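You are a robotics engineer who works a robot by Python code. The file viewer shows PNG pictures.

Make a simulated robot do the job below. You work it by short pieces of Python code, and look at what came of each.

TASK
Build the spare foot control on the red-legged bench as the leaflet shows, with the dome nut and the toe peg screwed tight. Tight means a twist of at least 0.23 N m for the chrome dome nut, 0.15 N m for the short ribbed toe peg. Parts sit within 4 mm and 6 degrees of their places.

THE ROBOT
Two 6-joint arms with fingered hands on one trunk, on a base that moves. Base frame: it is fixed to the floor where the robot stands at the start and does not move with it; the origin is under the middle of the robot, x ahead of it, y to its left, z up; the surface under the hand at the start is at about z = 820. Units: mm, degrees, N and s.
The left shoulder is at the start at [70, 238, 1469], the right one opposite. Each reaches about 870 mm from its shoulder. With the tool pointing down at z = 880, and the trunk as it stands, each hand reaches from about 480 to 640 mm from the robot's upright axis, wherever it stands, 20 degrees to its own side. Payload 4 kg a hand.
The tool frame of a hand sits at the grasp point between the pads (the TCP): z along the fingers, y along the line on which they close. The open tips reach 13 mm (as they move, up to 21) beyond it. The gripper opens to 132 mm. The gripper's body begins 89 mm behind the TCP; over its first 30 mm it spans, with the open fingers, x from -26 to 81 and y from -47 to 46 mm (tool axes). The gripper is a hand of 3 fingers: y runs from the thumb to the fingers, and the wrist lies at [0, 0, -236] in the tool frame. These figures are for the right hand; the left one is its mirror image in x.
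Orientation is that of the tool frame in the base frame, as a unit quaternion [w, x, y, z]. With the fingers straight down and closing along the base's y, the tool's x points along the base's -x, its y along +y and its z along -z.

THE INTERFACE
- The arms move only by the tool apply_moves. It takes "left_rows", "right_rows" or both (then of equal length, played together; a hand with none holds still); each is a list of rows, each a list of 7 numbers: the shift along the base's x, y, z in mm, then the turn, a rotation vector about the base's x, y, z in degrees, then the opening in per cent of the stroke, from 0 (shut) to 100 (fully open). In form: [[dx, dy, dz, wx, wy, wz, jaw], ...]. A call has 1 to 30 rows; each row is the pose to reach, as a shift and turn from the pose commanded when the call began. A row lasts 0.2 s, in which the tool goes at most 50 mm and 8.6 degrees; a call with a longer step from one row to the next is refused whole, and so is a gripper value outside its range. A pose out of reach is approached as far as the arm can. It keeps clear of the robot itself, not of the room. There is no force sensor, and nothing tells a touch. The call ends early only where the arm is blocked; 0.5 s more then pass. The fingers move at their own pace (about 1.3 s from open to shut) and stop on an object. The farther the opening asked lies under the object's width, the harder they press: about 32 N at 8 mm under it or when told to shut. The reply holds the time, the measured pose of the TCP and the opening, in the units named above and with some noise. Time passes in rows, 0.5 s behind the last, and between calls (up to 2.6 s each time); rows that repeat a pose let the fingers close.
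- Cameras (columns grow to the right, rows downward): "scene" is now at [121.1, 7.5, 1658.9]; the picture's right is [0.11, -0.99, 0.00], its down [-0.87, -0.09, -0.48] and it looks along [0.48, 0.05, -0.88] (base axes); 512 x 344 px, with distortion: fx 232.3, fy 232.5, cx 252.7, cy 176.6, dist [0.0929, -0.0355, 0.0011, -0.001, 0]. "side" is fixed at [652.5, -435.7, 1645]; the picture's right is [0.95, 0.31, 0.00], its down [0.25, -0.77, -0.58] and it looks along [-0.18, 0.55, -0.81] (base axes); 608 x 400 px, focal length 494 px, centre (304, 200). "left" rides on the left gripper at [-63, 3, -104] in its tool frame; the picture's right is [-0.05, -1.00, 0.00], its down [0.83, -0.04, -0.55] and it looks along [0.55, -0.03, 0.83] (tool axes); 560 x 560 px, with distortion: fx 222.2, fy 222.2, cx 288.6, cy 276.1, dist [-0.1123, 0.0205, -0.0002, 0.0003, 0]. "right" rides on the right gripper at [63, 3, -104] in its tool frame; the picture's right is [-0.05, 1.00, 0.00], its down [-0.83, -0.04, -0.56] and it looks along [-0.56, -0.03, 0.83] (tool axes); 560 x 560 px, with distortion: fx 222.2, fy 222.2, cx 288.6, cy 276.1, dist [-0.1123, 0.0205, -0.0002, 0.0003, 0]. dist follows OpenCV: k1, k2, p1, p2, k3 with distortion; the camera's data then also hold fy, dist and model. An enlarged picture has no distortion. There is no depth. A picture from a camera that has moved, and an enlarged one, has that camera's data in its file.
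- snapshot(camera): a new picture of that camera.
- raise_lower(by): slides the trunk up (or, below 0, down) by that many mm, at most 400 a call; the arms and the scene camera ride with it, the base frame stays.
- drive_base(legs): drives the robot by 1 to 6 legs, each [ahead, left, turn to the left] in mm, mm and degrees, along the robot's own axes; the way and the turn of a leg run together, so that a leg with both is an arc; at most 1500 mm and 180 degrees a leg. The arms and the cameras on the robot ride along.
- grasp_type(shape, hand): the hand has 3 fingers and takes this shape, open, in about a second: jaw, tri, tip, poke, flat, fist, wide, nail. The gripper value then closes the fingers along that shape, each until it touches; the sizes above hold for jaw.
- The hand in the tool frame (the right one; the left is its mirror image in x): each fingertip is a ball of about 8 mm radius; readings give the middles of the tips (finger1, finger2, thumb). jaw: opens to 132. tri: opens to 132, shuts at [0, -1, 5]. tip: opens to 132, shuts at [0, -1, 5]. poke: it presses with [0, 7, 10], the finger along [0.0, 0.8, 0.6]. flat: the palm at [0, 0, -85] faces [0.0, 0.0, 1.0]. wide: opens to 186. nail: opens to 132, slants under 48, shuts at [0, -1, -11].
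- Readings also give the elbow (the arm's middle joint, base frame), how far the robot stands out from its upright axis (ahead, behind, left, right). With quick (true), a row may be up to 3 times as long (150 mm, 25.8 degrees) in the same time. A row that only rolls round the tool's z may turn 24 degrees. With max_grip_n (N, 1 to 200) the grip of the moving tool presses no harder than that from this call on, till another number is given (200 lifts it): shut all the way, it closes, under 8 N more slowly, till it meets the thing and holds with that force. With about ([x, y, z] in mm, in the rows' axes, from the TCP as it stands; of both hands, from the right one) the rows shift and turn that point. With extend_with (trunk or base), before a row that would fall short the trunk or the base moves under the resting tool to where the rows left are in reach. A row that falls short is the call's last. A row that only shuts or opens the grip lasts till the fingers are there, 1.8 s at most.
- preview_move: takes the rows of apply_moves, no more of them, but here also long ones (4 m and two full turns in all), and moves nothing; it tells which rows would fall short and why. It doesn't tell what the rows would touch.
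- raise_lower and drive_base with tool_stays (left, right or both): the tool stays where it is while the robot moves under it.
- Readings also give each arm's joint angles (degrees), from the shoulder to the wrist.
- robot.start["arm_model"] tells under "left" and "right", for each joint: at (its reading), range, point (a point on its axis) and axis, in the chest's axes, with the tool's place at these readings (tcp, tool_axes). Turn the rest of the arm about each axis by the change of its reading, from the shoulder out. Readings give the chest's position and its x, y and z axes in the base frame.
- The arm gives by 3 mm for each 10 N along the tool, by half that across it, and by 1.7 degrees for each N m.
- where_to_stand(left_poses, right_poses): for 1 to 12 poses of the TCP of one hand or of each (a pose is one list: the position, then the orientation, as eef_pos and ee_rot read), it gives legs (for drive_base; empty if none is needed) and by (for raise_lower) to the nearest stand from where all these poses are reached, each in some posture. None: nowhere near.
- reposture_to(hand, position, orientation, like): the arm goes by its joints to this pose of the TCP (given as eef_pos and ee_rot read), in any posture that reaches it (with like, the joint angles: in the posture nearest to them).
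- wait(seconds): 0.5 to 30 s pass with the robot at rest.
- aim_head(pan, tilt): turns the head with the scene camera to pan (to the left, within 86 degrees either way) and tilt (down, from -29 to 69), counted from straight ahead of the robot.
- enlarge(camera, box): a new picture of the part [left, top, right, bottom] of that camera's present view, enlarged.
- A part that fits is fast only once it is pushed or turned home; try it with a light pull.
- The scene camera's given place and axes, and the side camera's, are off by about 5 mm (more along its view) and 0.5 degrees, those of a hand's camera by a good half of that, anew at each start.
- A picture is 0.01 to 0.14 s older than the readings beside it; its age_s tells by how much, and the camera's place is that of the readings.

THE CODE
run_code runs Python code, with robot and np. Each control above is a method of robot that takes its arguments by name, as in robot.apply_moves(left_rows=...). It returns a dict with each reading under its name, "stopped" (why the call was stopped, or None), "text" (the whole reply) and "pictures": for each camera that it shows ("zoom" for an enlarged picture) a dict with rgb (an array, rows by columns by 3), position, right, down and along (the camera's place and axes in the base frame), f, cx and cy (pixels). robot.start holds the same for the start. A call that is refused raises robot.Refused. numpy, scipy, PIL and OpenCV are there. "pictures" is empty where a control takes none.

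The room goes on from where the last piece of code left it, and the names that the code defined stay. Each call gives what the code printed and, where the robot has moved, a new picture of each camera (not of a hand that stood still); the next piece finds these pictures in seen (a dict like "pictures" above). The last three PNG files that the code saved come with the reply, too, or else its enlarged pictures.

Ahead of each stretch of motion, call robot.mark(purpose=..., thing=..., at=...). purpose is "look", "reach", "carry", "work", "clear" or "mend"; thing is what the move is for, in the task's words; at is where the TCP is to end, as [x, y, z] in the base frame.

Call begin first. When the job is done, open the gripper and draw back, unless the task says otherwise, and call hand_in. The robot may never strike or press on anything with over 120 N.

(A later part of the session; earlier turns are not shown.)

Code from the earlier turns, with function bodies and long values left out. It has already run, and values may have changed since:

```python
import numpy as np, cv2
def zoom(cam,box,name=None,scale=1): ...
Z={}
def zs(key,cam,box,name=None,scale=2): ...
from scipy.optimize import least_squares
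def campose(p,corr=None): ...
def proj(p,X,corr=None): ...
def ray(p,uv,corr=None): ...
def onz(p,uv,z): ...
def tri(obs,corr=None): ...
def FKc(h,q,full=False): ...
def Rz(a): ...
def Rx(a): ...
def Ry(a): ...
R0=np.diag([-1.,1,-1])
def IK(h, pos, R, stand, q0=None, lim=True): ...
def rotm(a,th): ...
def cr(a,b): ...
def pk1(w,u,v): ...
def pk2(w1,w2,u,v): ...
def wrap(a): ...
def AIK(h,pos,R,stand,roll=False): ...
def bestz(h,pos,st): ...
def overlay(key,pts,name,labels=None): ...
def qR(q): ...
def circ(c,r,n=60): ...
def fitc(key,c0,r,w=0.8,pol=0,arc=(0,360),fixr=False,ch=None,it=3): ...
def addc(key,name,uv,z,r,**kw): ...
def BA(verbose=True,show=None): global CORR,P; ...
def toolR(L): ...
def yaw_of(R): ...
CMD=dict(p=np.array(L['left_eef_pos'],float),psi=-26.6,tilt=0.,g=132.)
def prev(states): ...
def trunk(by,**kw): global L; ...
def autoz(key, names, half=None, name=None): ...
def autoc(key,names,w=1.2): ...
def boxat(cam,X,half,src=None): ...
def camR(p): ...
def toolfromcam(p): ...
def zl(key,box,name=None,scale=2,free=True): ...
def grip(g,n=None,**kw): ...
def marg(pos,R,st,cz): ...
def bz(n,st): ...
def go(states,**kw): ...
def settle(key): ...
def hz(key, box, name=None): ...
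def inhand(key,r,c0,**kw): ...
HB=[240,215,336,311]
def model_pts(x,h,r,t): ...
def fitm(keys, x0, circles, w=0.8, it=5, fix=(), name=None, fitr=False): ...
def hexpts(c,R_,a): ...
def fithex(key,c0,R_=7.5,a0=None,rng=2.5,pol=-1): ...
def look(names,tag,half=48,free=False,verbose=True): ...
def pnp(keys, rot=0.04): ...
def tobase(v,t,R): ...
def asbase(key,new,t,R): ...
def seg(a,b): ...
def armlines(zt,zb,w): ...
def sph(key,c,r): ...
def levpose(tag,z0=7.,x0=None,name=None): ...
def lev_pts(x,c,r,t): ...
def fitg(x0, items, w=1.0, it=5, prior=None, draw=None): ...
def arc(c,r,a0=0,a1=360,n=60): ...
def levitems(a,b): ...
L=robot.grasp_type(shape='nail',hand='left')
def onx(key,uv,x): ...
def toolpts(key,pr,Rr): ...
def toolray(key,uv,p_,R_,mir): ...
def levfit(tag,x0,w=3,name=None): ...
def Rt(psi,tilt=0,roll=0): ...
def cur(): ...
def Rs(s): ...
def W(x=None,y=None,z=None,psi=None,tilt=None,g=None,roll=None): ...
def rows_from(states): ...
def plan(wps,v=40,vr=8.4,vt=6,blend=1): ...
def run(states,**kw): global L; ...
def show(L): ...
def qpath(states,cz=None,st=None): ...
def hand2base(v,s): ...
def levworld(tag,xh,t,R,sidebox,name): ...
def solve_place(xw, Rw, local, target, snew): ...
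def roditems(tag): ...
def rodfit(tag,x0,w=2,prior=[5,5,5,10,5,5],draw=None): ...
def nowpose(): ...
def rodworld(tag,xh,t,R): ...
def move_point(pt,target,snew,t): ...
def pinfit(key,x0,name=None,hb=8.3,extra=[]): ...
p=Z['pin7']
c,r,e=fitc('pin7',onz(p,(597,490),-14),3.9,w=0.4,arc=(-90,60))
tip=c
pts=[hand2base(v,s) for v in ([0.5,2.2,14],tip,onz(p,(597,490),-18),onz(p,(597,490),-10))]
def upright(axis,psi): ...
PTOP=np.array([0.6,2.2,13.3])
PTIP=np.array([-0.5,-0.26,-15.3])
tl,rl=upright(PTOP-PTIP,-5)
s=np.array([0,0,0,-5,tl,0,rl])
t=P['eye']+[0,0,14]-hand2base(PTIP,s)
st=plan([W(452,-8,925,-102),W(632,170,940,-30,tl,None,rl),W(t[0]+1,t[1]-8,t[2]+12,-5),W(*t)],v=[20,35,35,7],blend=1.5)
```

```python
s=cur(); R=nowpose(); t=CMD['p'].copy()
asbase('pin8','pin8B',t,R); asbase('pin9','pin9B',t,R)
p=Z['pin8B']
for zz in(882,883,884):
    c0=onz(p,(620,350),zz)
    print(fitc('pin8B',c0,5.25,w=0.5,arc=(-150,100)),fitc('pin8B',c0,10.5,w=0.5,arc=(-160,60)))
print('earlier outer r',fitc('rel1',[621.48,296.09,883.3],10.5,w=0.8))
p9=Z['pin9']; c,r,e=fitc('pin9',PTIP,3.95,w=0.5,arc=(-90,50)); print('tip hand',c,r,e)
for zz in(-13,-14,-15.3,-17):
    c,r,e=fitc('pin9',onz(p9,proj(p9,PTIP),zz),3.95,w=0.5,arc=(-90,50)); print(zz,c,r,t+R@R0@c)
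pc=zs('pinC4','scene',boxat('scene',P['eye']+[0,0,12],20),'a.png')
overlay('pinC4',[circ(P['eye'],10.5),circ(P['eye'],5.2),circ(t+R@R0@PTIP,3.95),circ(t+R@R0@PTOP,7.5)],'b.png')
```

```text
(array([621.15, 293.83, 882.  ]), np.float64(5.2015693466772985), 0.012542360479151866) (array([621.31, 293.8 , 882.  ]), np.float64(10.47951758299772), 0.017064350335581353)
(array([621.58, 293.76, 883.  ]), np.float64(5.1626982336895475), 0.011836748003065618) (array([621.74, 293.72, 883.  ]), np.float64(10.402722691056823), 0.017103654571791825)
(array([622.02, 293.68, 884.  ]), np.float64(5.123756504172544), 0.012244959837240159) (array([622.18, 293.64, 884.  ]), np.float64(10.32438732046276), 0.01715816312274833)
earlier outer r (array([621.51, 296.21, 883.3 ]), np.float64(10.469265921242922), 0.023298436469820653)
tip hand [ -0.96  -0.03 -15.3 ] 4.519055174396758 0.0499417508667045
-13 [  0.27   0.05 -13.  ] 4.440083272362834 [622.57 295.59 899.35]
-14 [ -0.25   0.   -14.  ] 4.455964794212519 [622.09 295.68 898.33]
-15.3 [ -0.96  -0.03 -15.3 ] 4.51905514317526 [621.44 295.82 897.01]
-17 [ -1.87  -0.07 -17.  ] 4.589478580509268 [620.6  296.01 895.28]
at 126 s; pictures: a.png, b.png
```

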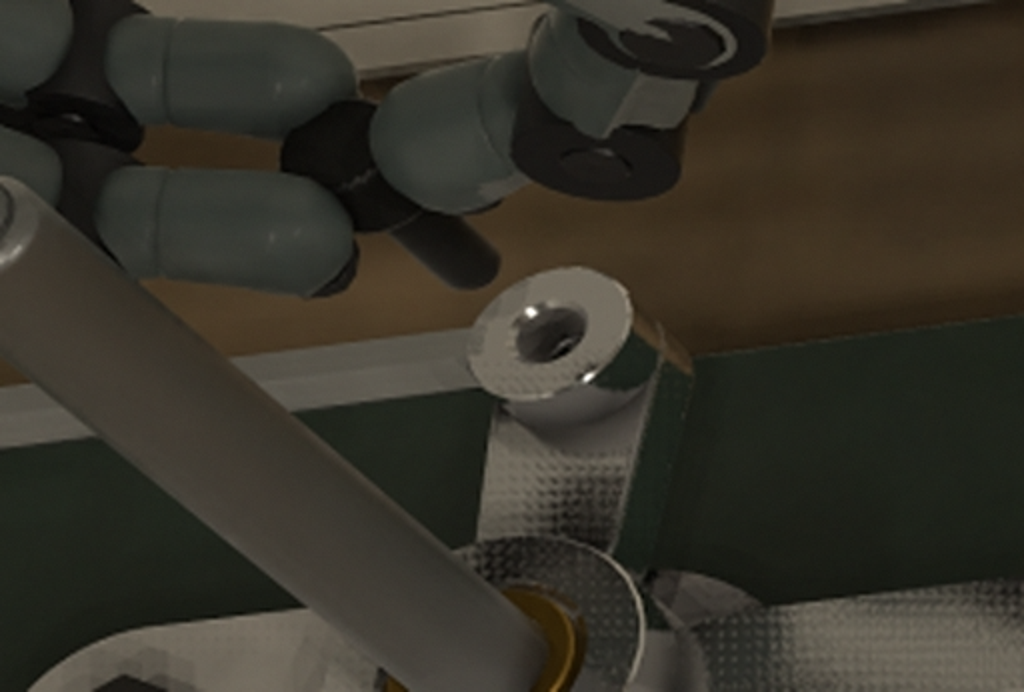

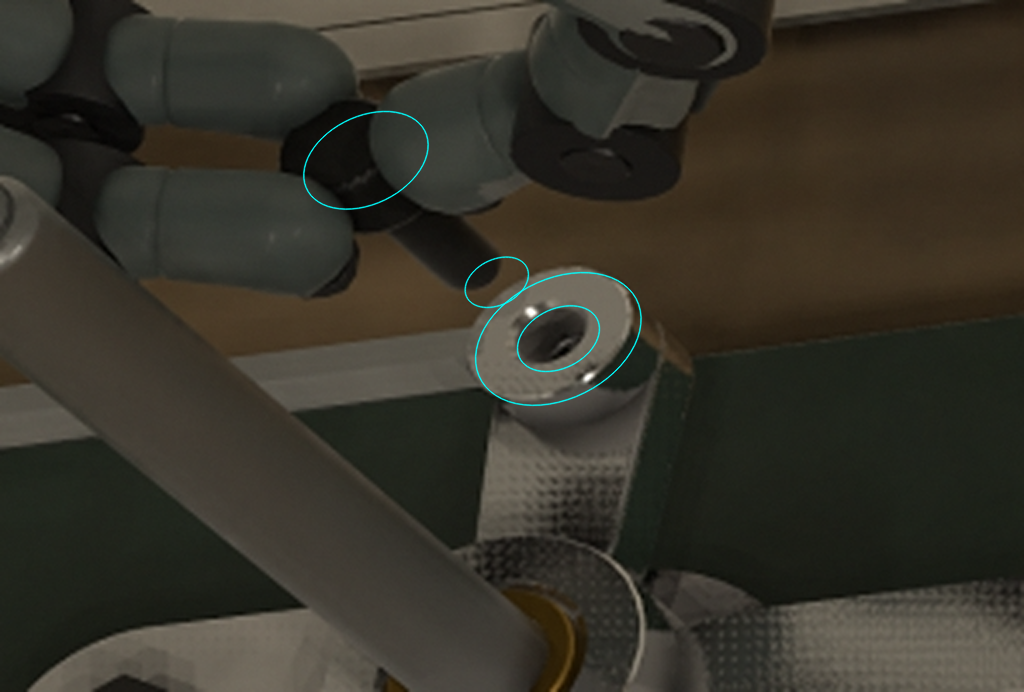

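```python
E=np.array([621.35,293.78,882.3])
pc=Z['pinC4']
c,r,e=fitc('pinC4',onz(pc,(551,333),882.3),10.5,w=0.8,fixr=True); print(c,r,e); dS=E-c
overlay('pin9',[circ(np.array([-0.5,-0.26,-15.3]),3.95)],'a.png')
out=[]
for zz in (896,897,898,899,900):
    c,r,e=fitc('pinC4',onz(pc,(468,262),zz),3.95,w=0.6,arc=(-165,-20),fixr=True); out.append(circ(c,3.95))
    ch=onz(Z['pin9B'],(600,492),zz)
    c2,r2,e2=fitc('pin9B',ch,3.95,w=0.3,arc=(-95,40),fixr=True)
    print(zz,c+dS,e,c2,e2)
for zz in (925,926,927):
    c,r,e=fitc('pinC4',onz(pc,(343,150),zz),7.5,w=0.6,arc=(20,100),fixr=True); print(zz,c+dS,e)
print(t+R@R0@PTOP)
overlay('pinC4',out[2:3]+[circ(c,7.5)],'b.png'); overlay('pin9B',[circ(c2,3.95)],'a.png')
```

```text
[623.59 297.13 882.3 ] 10.5 0.06576619466272121
896 [623.51 296.48 896.  ] 0.06508798064125 [621.38 295.37 896.  ] 0.02241698184624933
897 [622.69 295.88 897.  ] 0.06538191280905561 [621.82 295.28 897.  ] 0.031085520120873216
898 [621.87 295.27 898.  ] 0.06559840420898676 [622.27 295.2  898.  ] 0.03598920427935449
899 [621.05 294.67 899.  ] 0.06495334426796116 [622.72 295.12 899.  ] 0.03772616125205626
900 [620.23 294.07 900.  ] 0.06585018935695514 [623.18 295.05 900.  ] 0.04349699397296594
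925 [622.52 295.75 925.  ] 0.1944883607199406
926 [621.67 295.08 926.  ] 0.182132607947943
927 [620.8  294.46 927.  ] 0.1948713421132534
[621.93 295.45 925.73]
at 126 s; pictures: b.png, a.png
```

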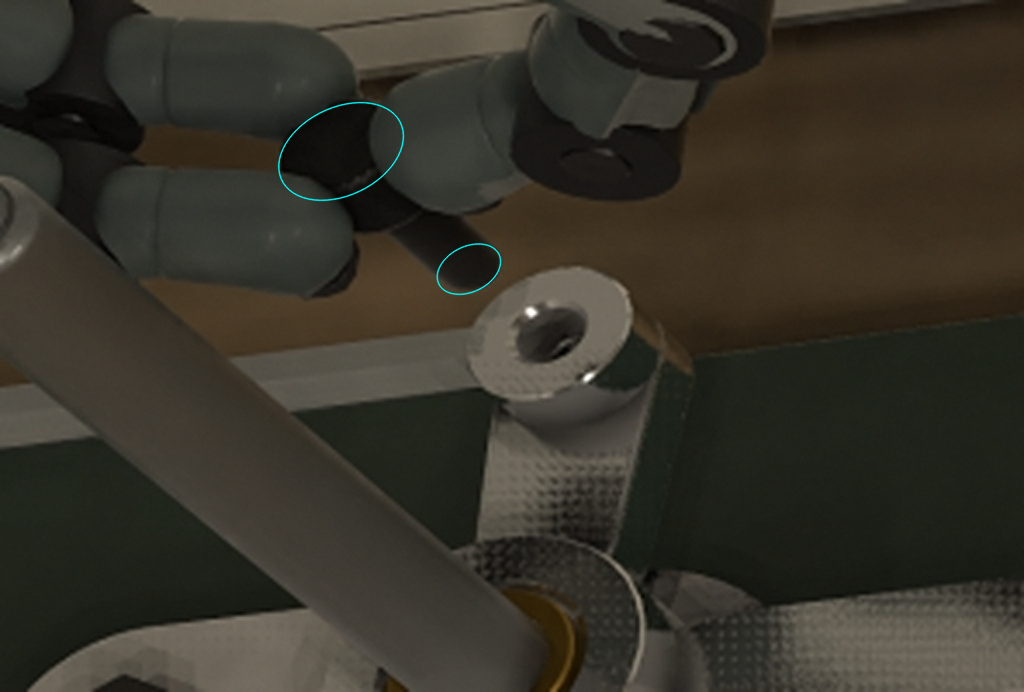

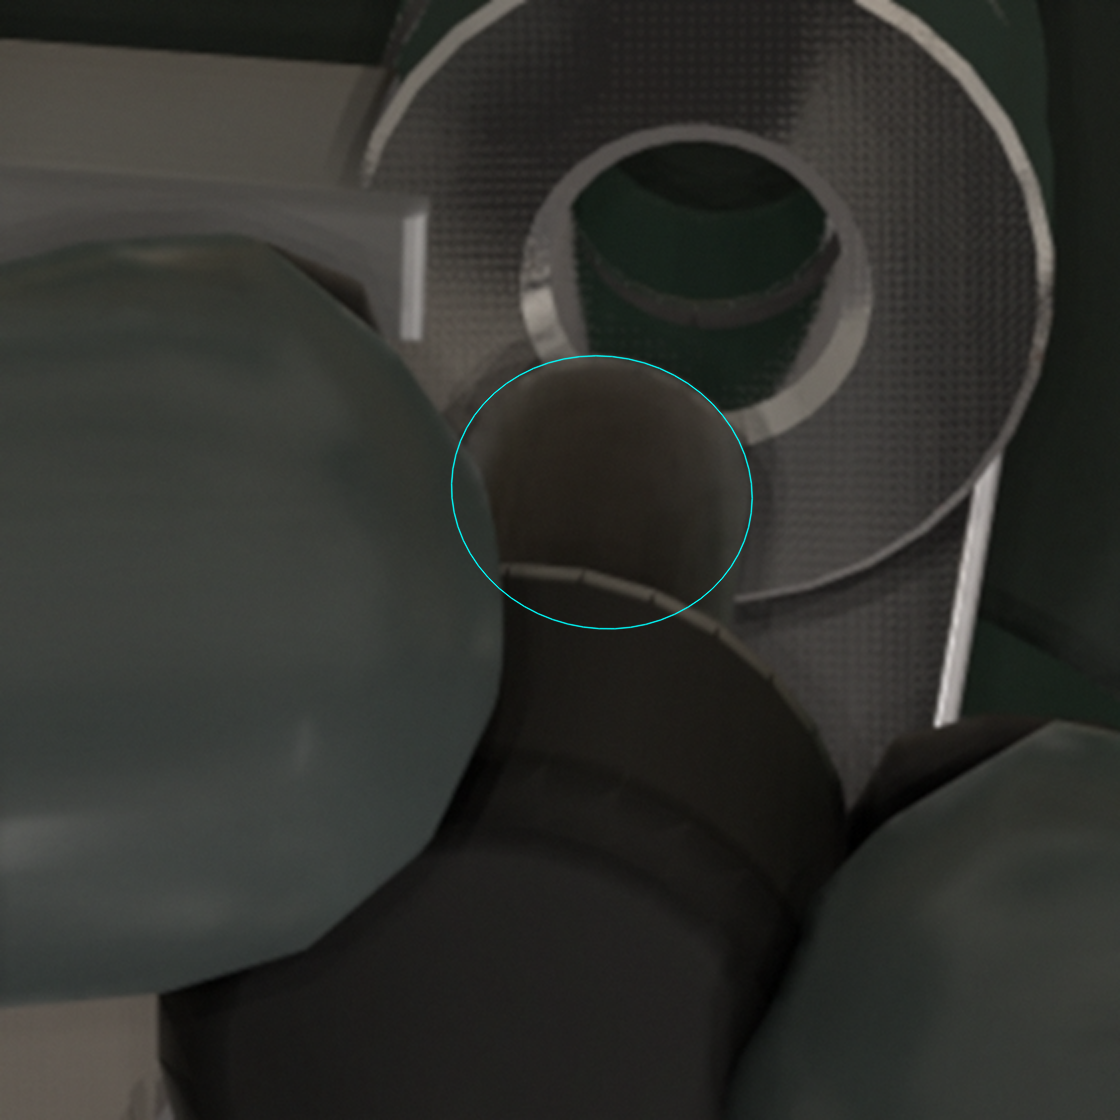

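```python
PTIP=R0.T@R.T@(np.array([622.2,295.2,898.0])-t); print(PTIP)
tt=CMD['p']+[-0.8,-1.45,-12.5]
go(plan([W(tt[0],tt[1],tt[2]+4),W(*tt)],v=[5,3],blend=0.5))
def eyecheck(tag,Ez):
    hz(tag,[262,232,312,282]); R=nowpose(); t=CMD['p'].copy(); asbase(tag,tag+'B',t,R)
    tip=t+R@R0@PTIP
    c,r,e=fitc(tag+'B',[tip[0],tip[1],Ez],5.2,w=0.8,arc=(-110,50),it=4); 
    c1,r1,e1=fitc(tag+'B',[c[0],c[1],Ez],10.45,w=0.6,arc=(-130,50),it=4)
    c2,r2,e2=fitc(tag+'B',tip,3.95,w=0.3,arc=(-95,40),fixr=True)
    print('eye',c,r,e,'outer',c1,r1,e1,'tip',c2,e2,'pred',tip)
    overlay(tag+'B',[circ(c,r),circ(c1,r1),circ(c2,3.95)],'a.png')
    zs(tag+'C','scene',boxat('scene',P['eye']+[0,0,8],20),'b.png')
eyecheck('pin10',882.3)
```

```text
[ -0.11  -0.49 -14.29]
t 126.9 stop None cmd [620.92 293.01 899.77] psi -5.0 d [-0.22  0.89  1.63] roterr [ 0.13  0.23 -0.25] w 3.4
  tips [[-11.8, 9.8, -10.7], [12.6, 7.3, -11.1], [0.4, -12.0, -12.0]] q [23.5, 40.2, 0.0, 56.9, 31.6, -84.8, 85.7] chest z 1390.0
eye [621.27 294.16 882.3 ] 4.95280470528466 0.06083771193103578 outer [621.07 294.73 882.3 ] 10.638824263370104 0.06066221759360401 tip [621.22 294.   885.5 ] 0.0178771308573451 pred [621.39 293.75 885.5 ]
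at 127 s; pictures: scene, left, side, a.png, b.png
```

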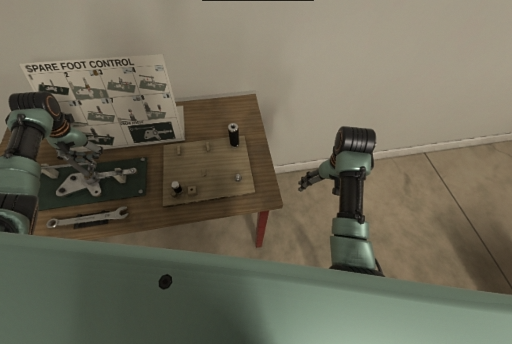

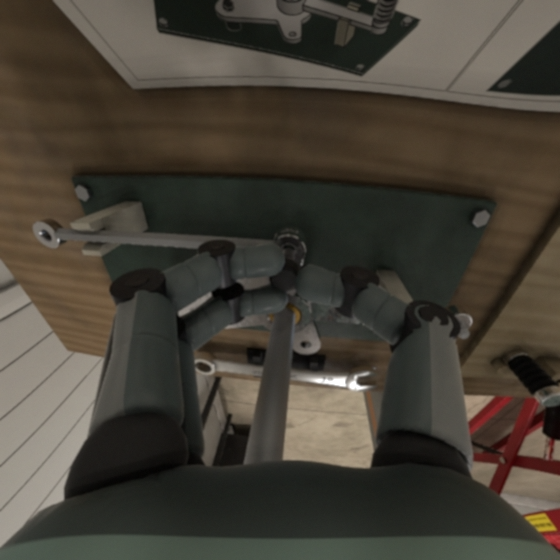

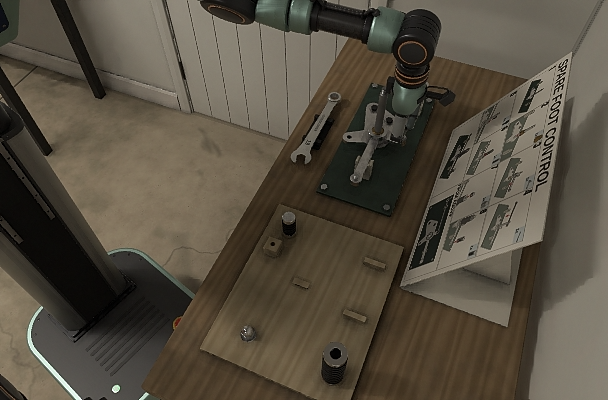

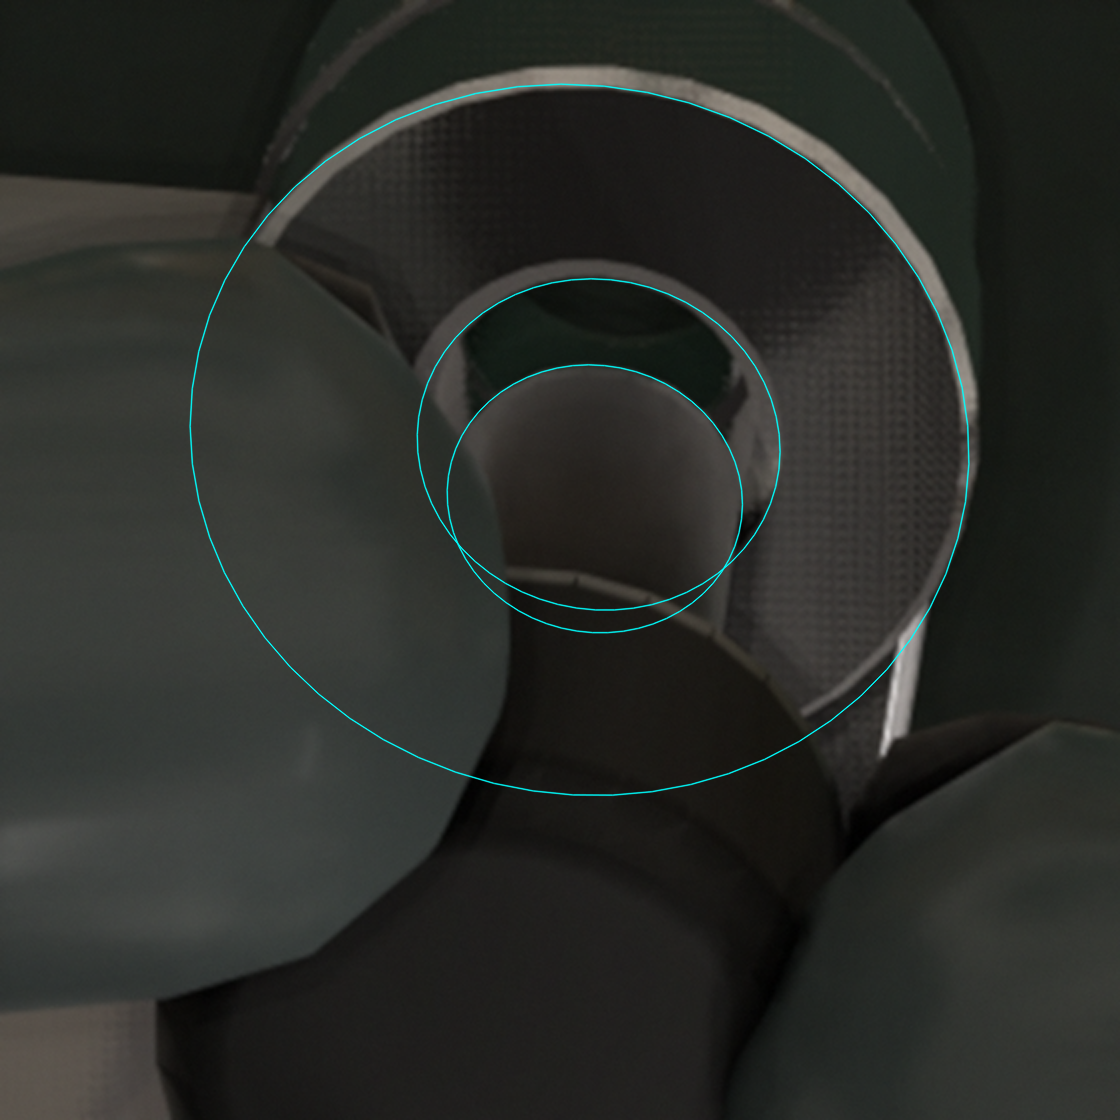

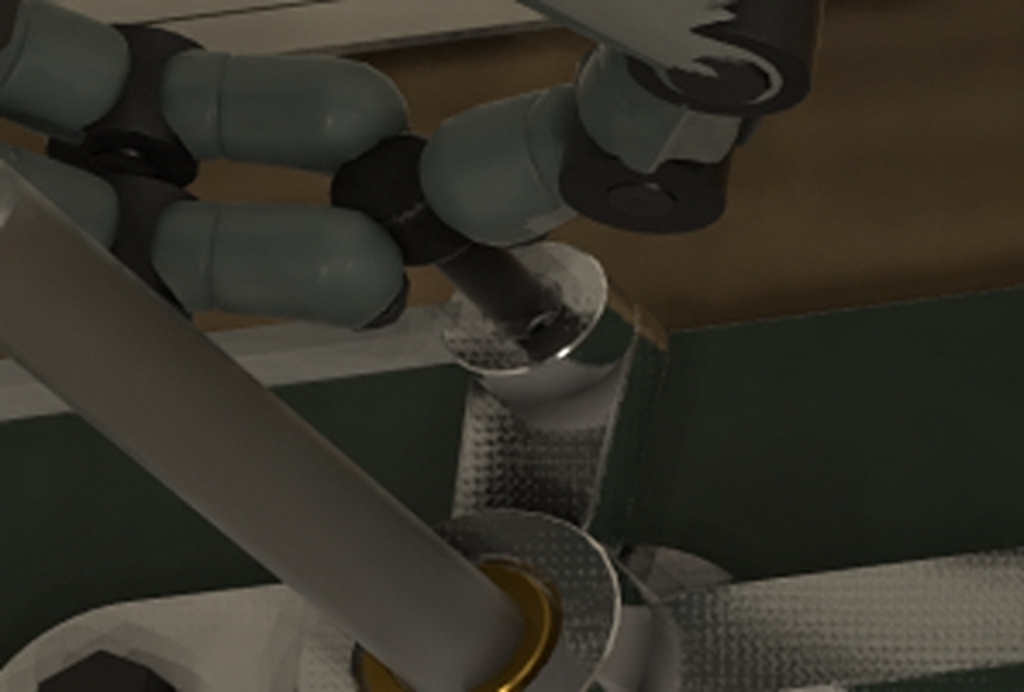

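```python
tt=CMD['p']+[0.25,0.2,0]
go(plan([W(tt[0],tt[1],tt[2]-2),W(z=tt[2]-14.5)],v=[2,2.5],blend=0.5))
hz('pin11',[262,232,312,282],'a.png'); zs('pin11C','scene',boxat('scene',P['eye']+[0,0,8],20),'b.png')
hz('pin11b',HB); print(pinfit('pin11b',[0.6,2.2,13.3,-4,2]))
```

```text
t 128.8 stop None cmd [621.17 293.21 885.27] psi -5.0 d [-1.07  1.59  0.13] roterr [ 0.13  0.24 -0.36] w 3.4
  tips [[-11.8, 9.8, -10.7], [12.6, 7.3, -11.1], [0.4, -12.0, -12.0]] q [24.2, 39.0, 0.0, 53.8, 30.4, -82.4, 84.6] chest z 1390.0
(array([ 1.21,  2.05, 13.96, -3.23,  0.81]), 0.04647542344374815)
at 129 s; pictures: scene, left, side, a.png, b.png
```

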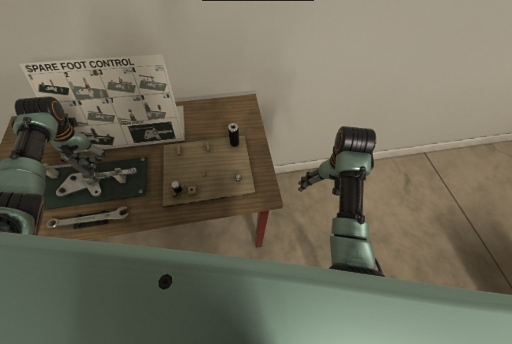

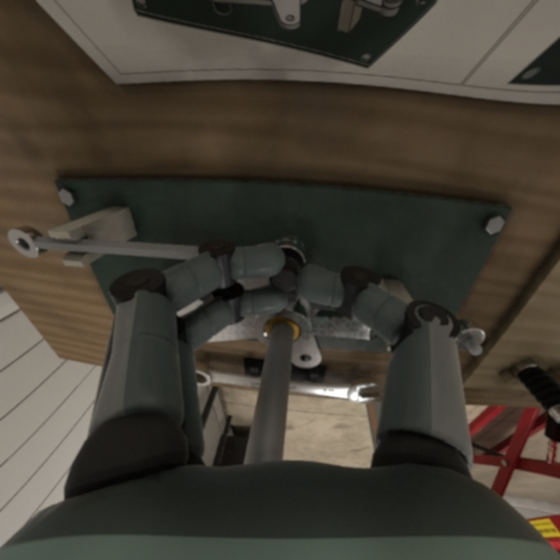

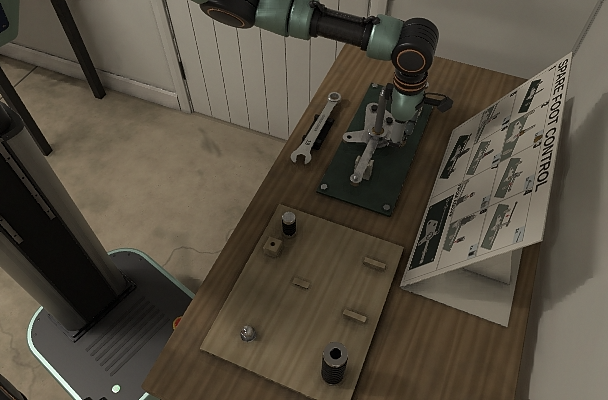

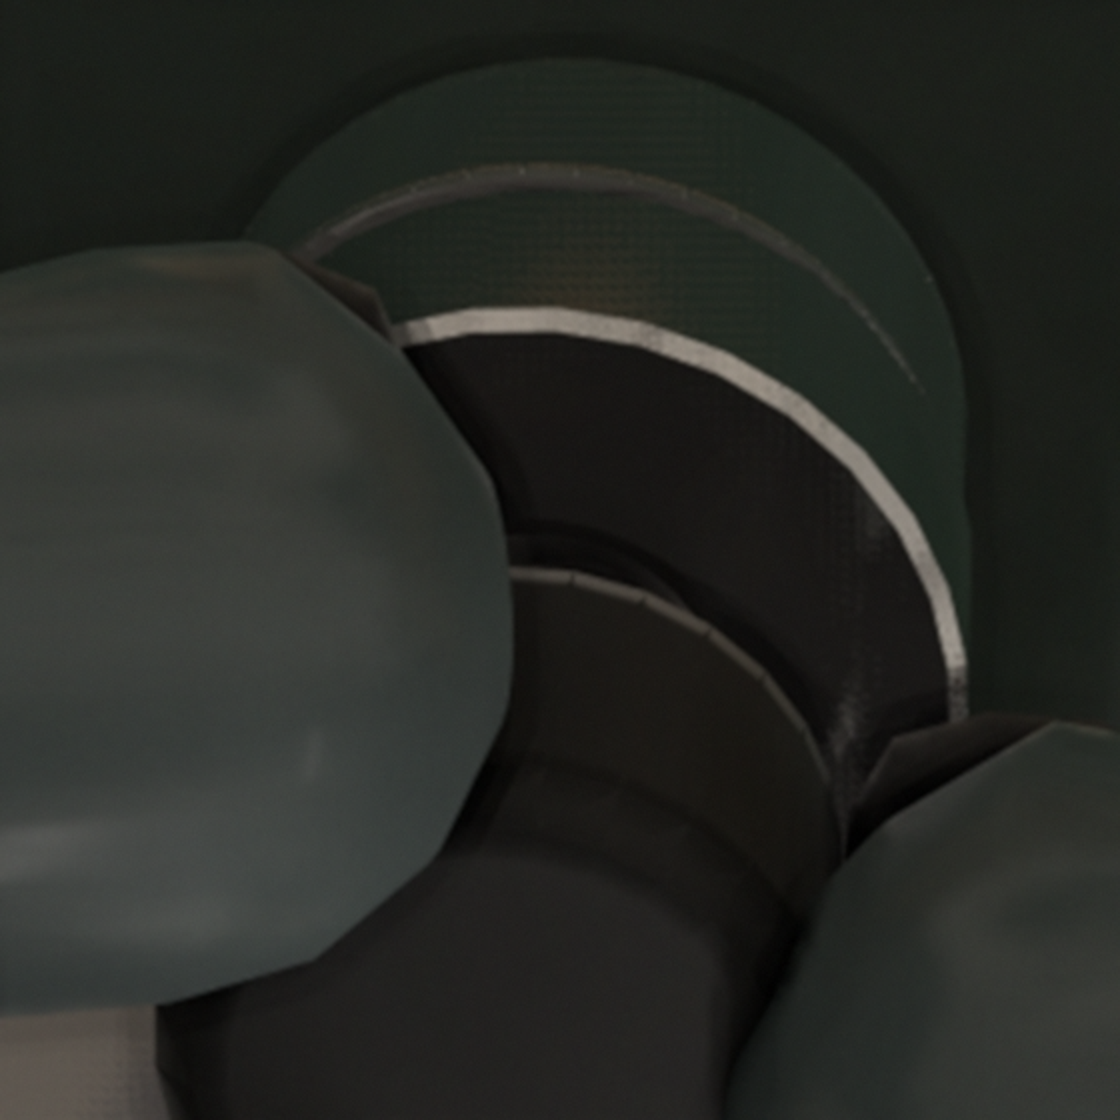

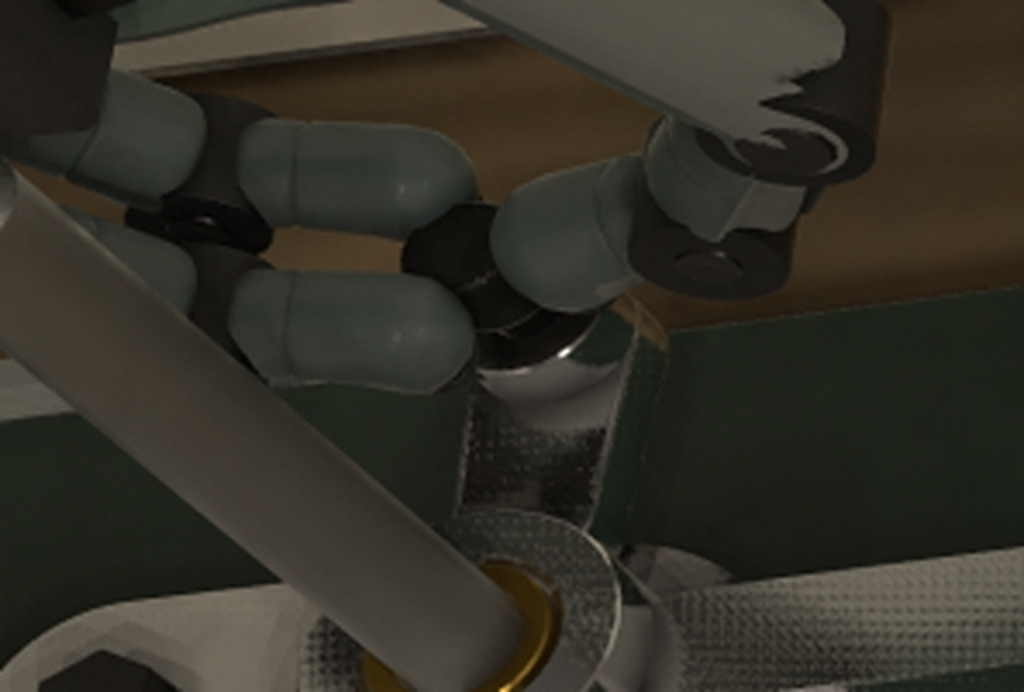

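```python
z0=CMD['p'][2]
go(plan([W(z=z0-6),W(z=z0-8.6)],v=[3,1.5],blend=0.5))
hz('pin12',[262,232,312,282],'a.png'); zs('pin12C','scene',boxat('scene',P['eye']+[0,0,8],20),'b.png')
hz('pin12b',HB); print(pinfit('pin12b',[0.6,2.2,13.3,-4,2]))
R=nowpose(); t=CMD['p'].copy(); asbase('pin12','pin12B',t,R)
for zz in (881.3,882.3,883.3): print(fitc('pin12B',[621.5+0.43*(zz-882.3),294.2,zz],10.45,w=0.6,arc=(-75,5),it=4,fixr=True))
```

```text
t 130.2 stop None cmd [621.17 293.21 876.67] psi -5.0 d [-0.97  0.79  2.33] roterr [ 0.13  0.23 -0.25] w 3.6
  tips [[-11.8, 9.8, -10.7], [12.6, 7.3, -11.1], [0.4, -12.0, -12.0]] q [24.6, 38.4, 0.0, 52.1, 29.9, -81.2, 84.1] chest z 1390.0
(array([ 2.18,  2.34, 15.71, -3.19,  1.8 ]), 0.035187937538097784)
(array([621.68, 294.81, 881.3 ]), 10.45, 0.02354663810276244)
(array([622.16, 294.74, 882.3 ]), 10.45, 0.02547526311848631)
(array([622.65, 294.68, 883.3 ]), 10.45, 0.03168513443760486)
at 130 s; pictures: scene, left, side, a.png, b.png
```

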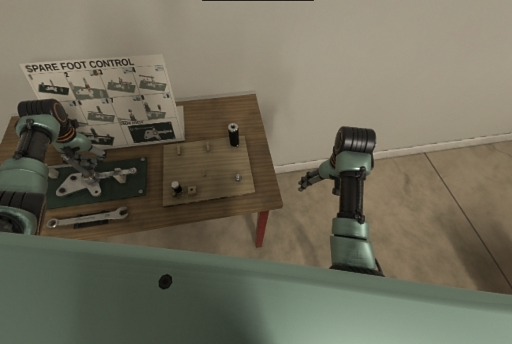

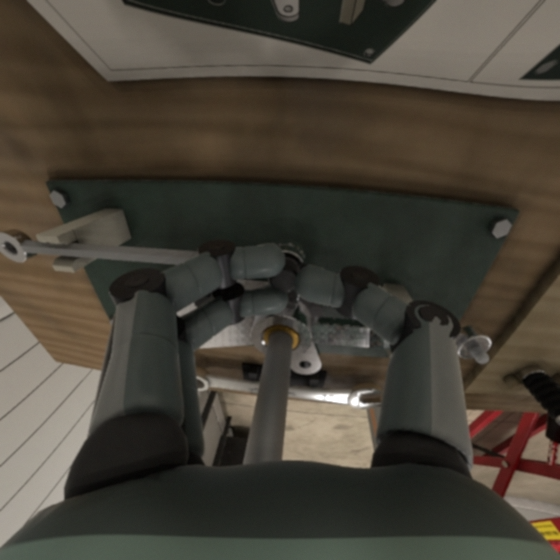

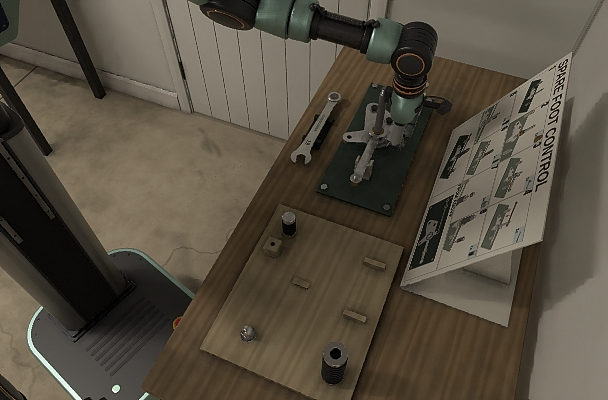

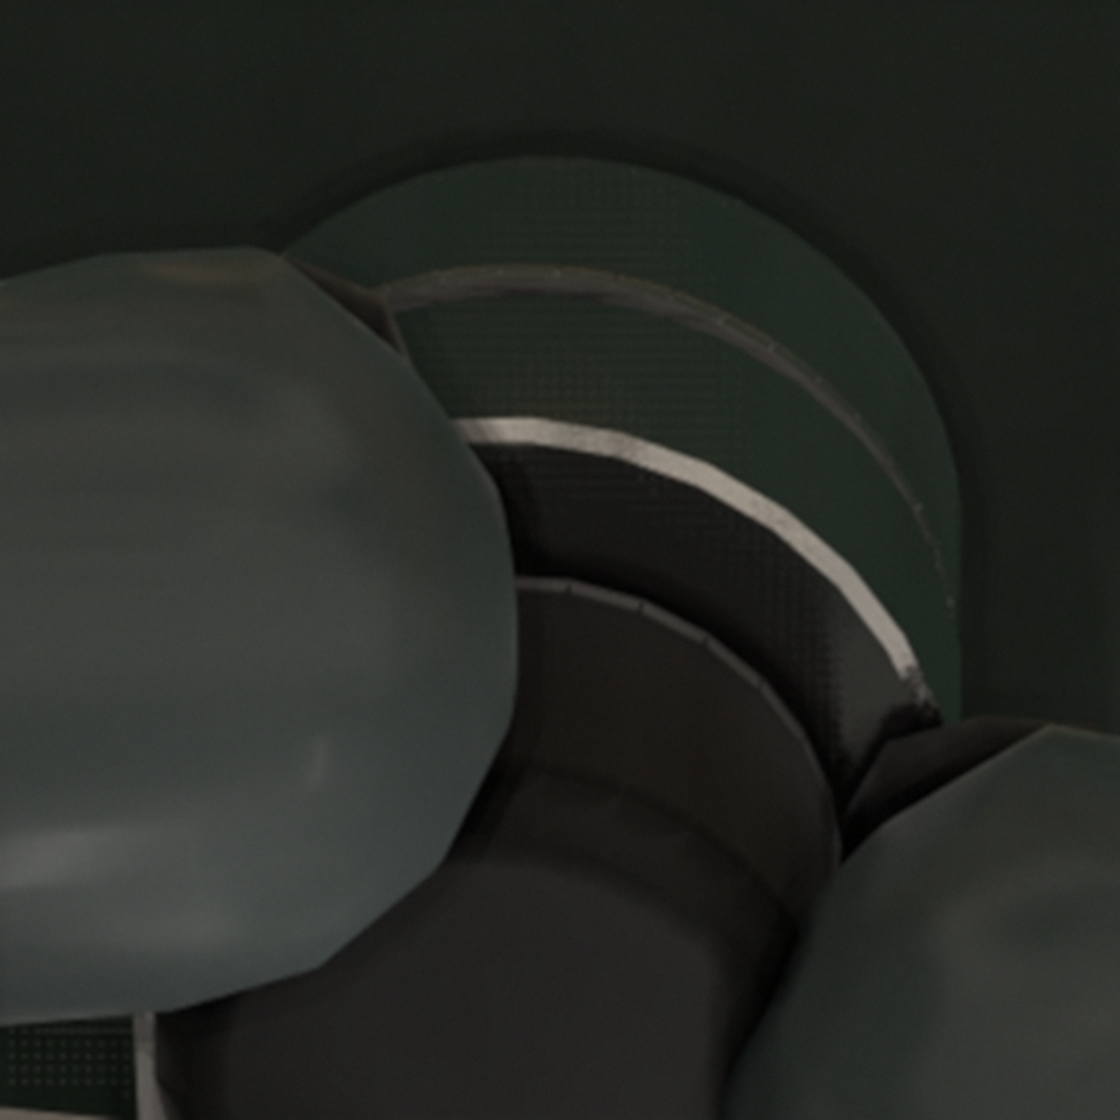

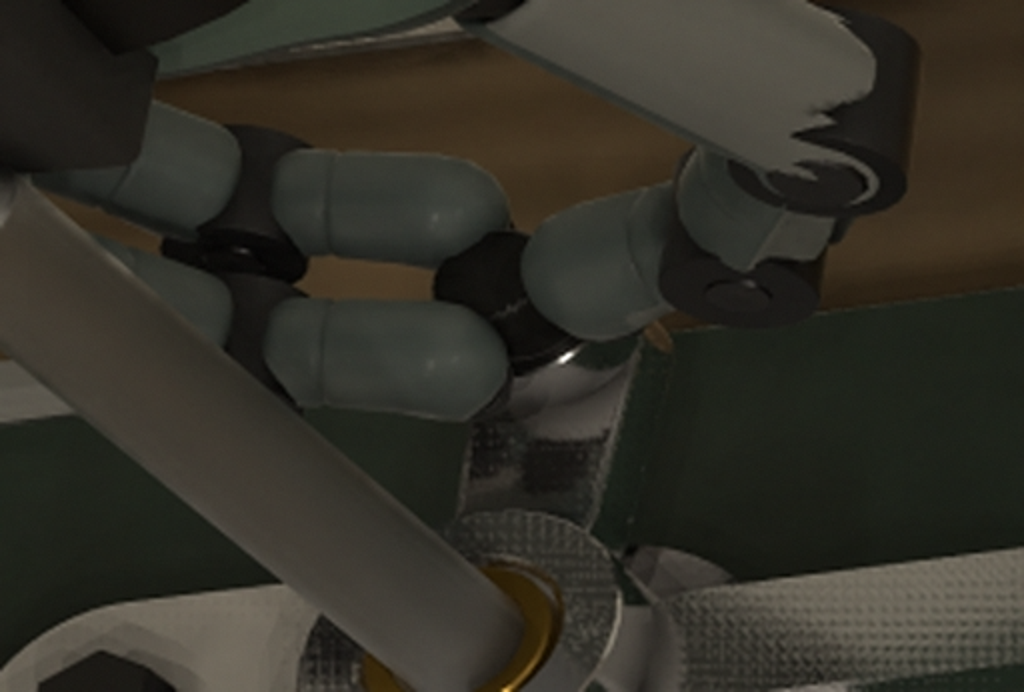

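```python
robot.mark(purpose='clear',thing='pin',at=[624,292,925])
s=cur(); s[5]=18; s[2]+=1
s2=s.copy()
go(np.vstack([[s,s2],[[*s[:2],z,*s[3:5],20,s[6]] for z in (884,897,912,922,925)]]),max_grip_n=200)
hz('pin13',[255,205,325,275],'a.png'); zs('pin13C','scene',boxat('scene',P['eye']+[0,0,8],20),'b.png')
src=robot.snapshot(camera='left')['pictures']['left']
P['stud']=np.array([557.5,165.8,888.])
zl('stud1',boxat('left',P['stud']-[0,0,6],30,src),'c.png',free=False)
```

```text
t 131.8 stop None cmd [621.17 293.21 925.  ] psi -5.0 d [-1.37 -0.01  0.3 ] roterr [ 0.13  0.23 -0.25] w 19.0
  tips [[-12.1, 17.5, -10.3], [11.5, 17.3, -10.8], [0.2, -19.2, -12.0]] q [22.7, 42.2, 0.0, 61.5, 33.4, -88.4, 87.3] chest z 1390.0
at 132 s; pictures: scene, left, side, a.png, b.png, c.png
```

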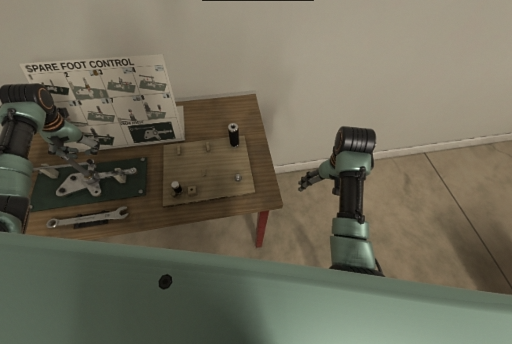

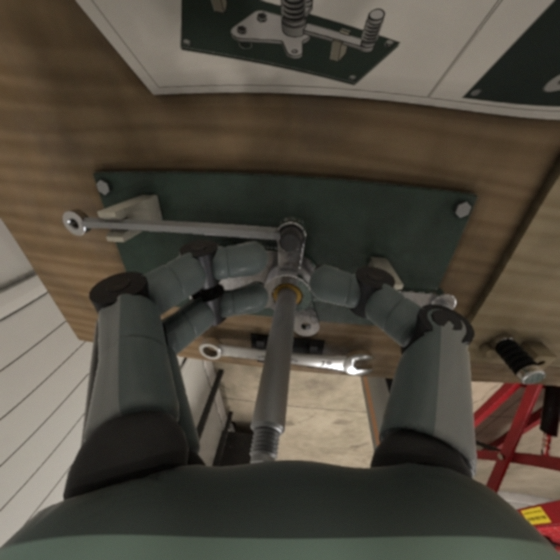

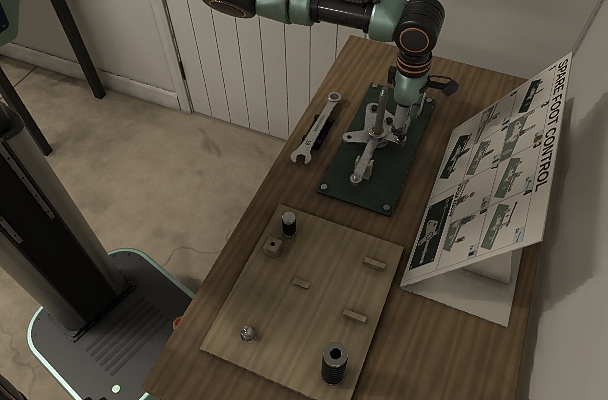

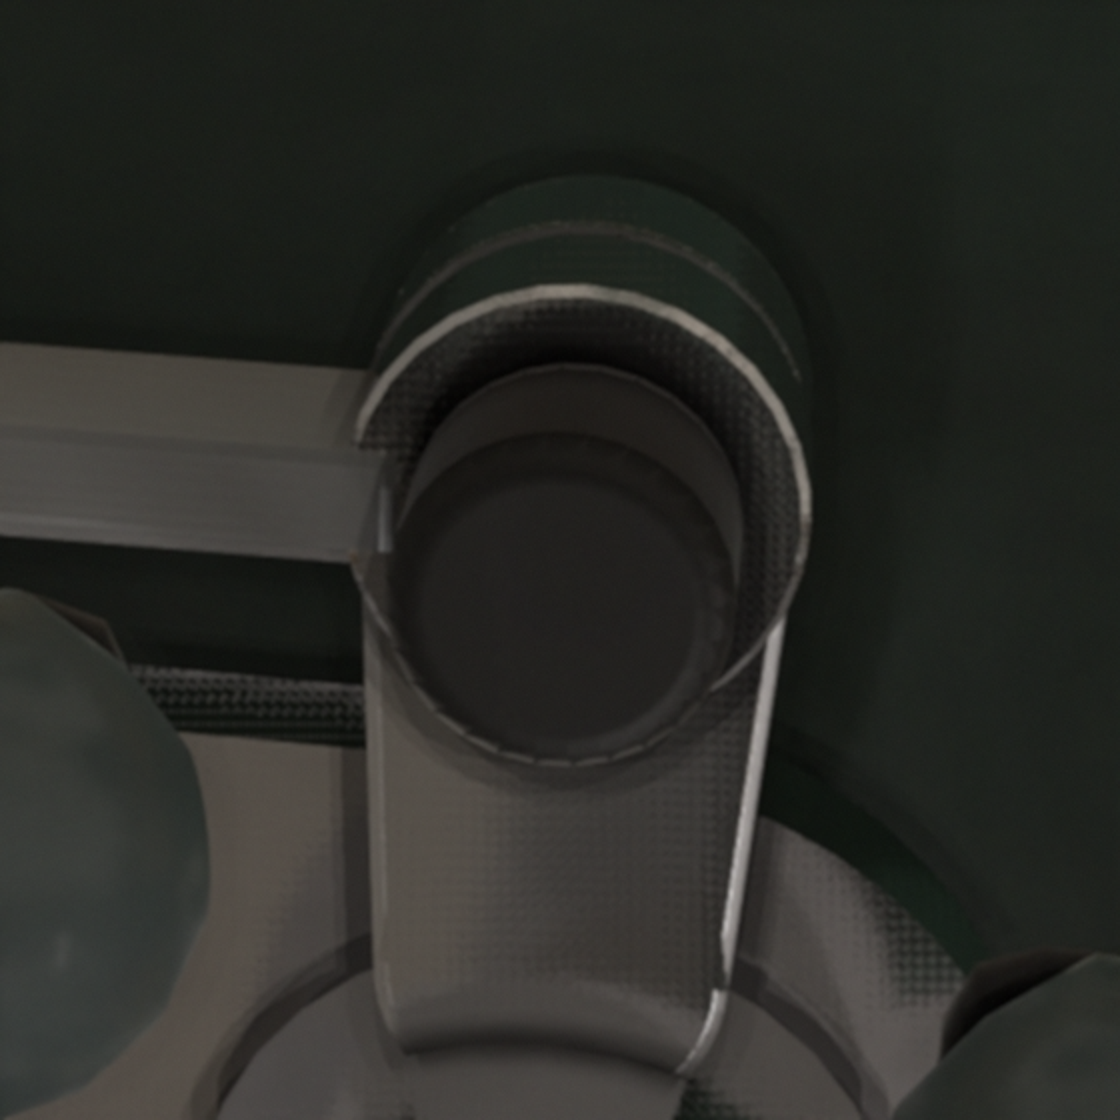

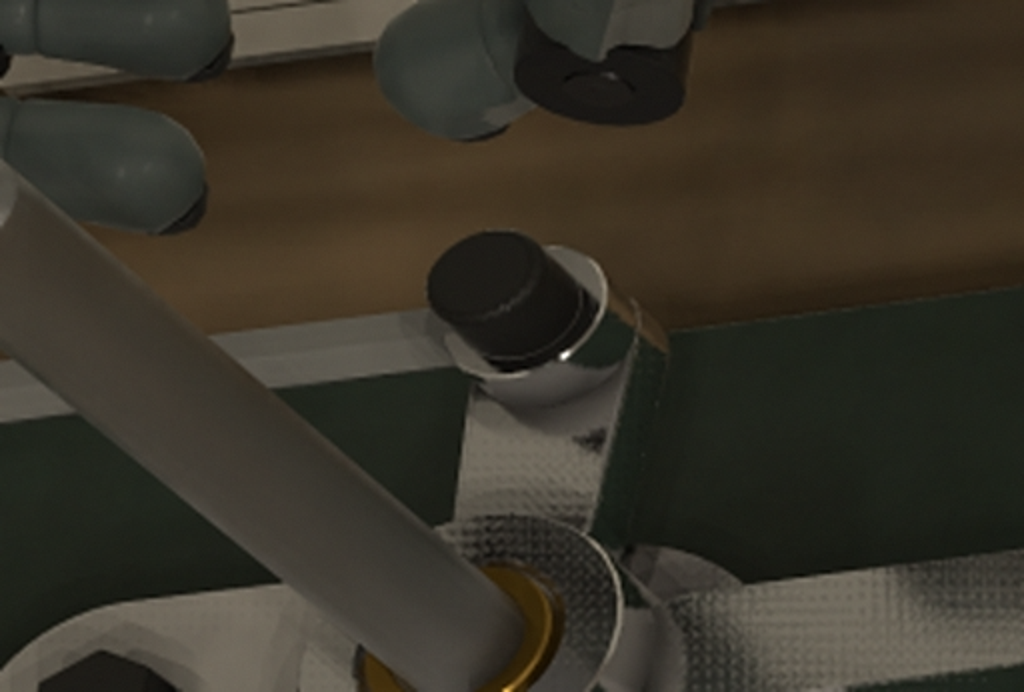

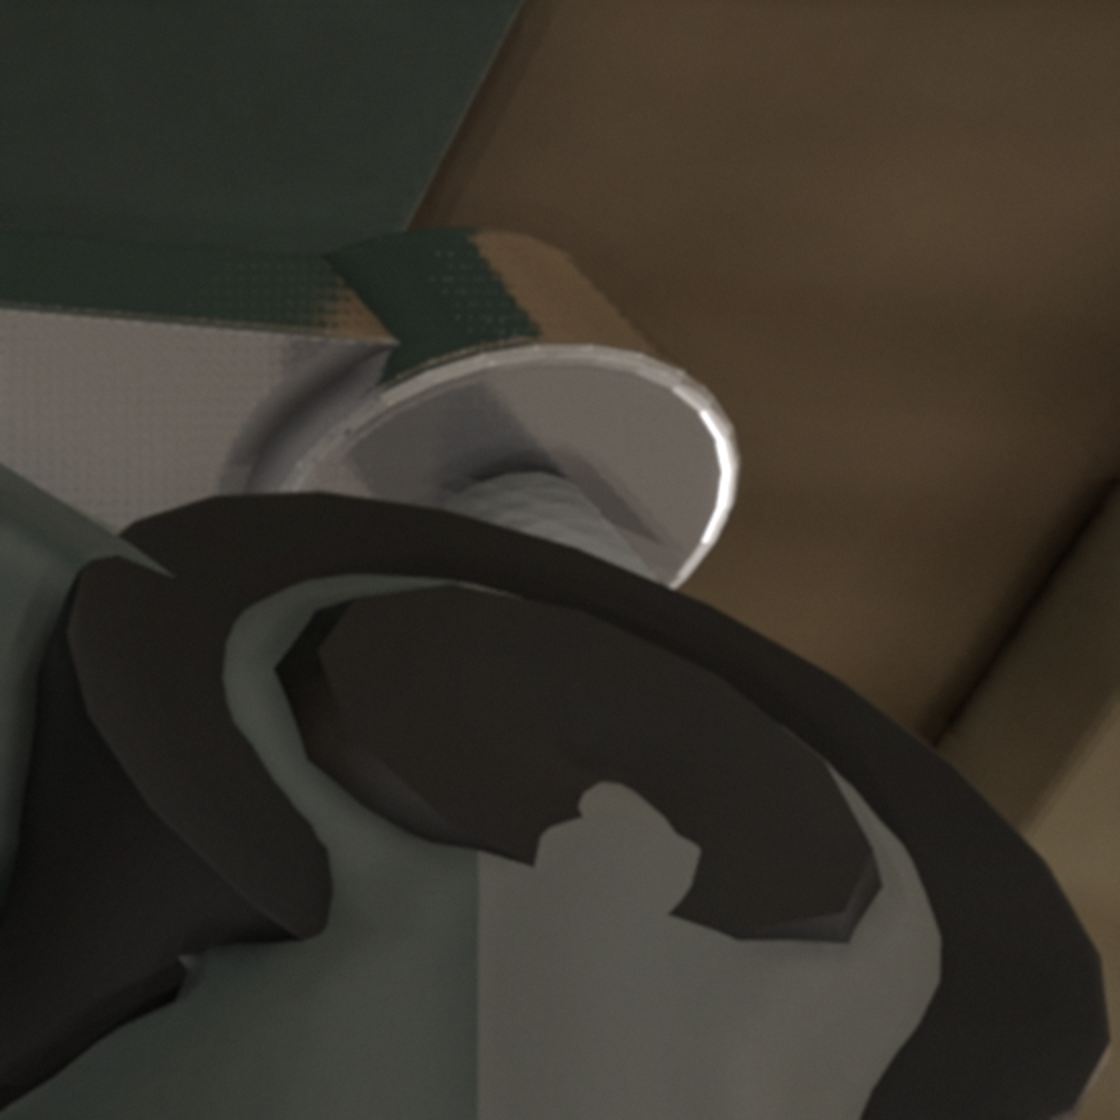

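```python
R=nowpose(); t=CMD['p'].copy(); asbase('pin13','pin13B',t,R); p=Z['pin13B']
ce,re,e=fitc('pin13B',onz(p,(578,505),882.3),10.45,w=0.6,arc=(-140,50)); print(ce,re,e)
for zz in(882.3,883.3,884.3): print('head bottom',fitc('pin13B',onz(p,(572,515),zz),7.5,w=0.5,arc=(-80,70),fixr=True))
zl('post1',[225,385,315,475],'a.png',free=False)
zs('postS','side',boxat('side',P['post']-[0,0,8],22),'b.png')
zs('postC','scene',boxat('scene',P['post']-[0,0,8],16),'c.png')
p=Z['post1']
overlay('post1',[circ(np.array([569.9,300.2,z]),r) for z,r in((984,7.8),(986,6),(990,6),(996,6))],'a.png')
```

```text
[621.33 294.87 882.3 ] 10.498295300348511 0.015009362262413034
head bottom (array([620.83, 294.88, 882.3 ]), 7.5, 0.015643512066115608)
head bottom (array([621.17, 294.8 , 883.3 ]), 7.5, 0.01675600792846521)
head bottom (array([621.5 , 294.72, 884.3 ]), 7.5, 0.01813138075175985)
at 132 s; pictures: b.png, c.png, a.png
```

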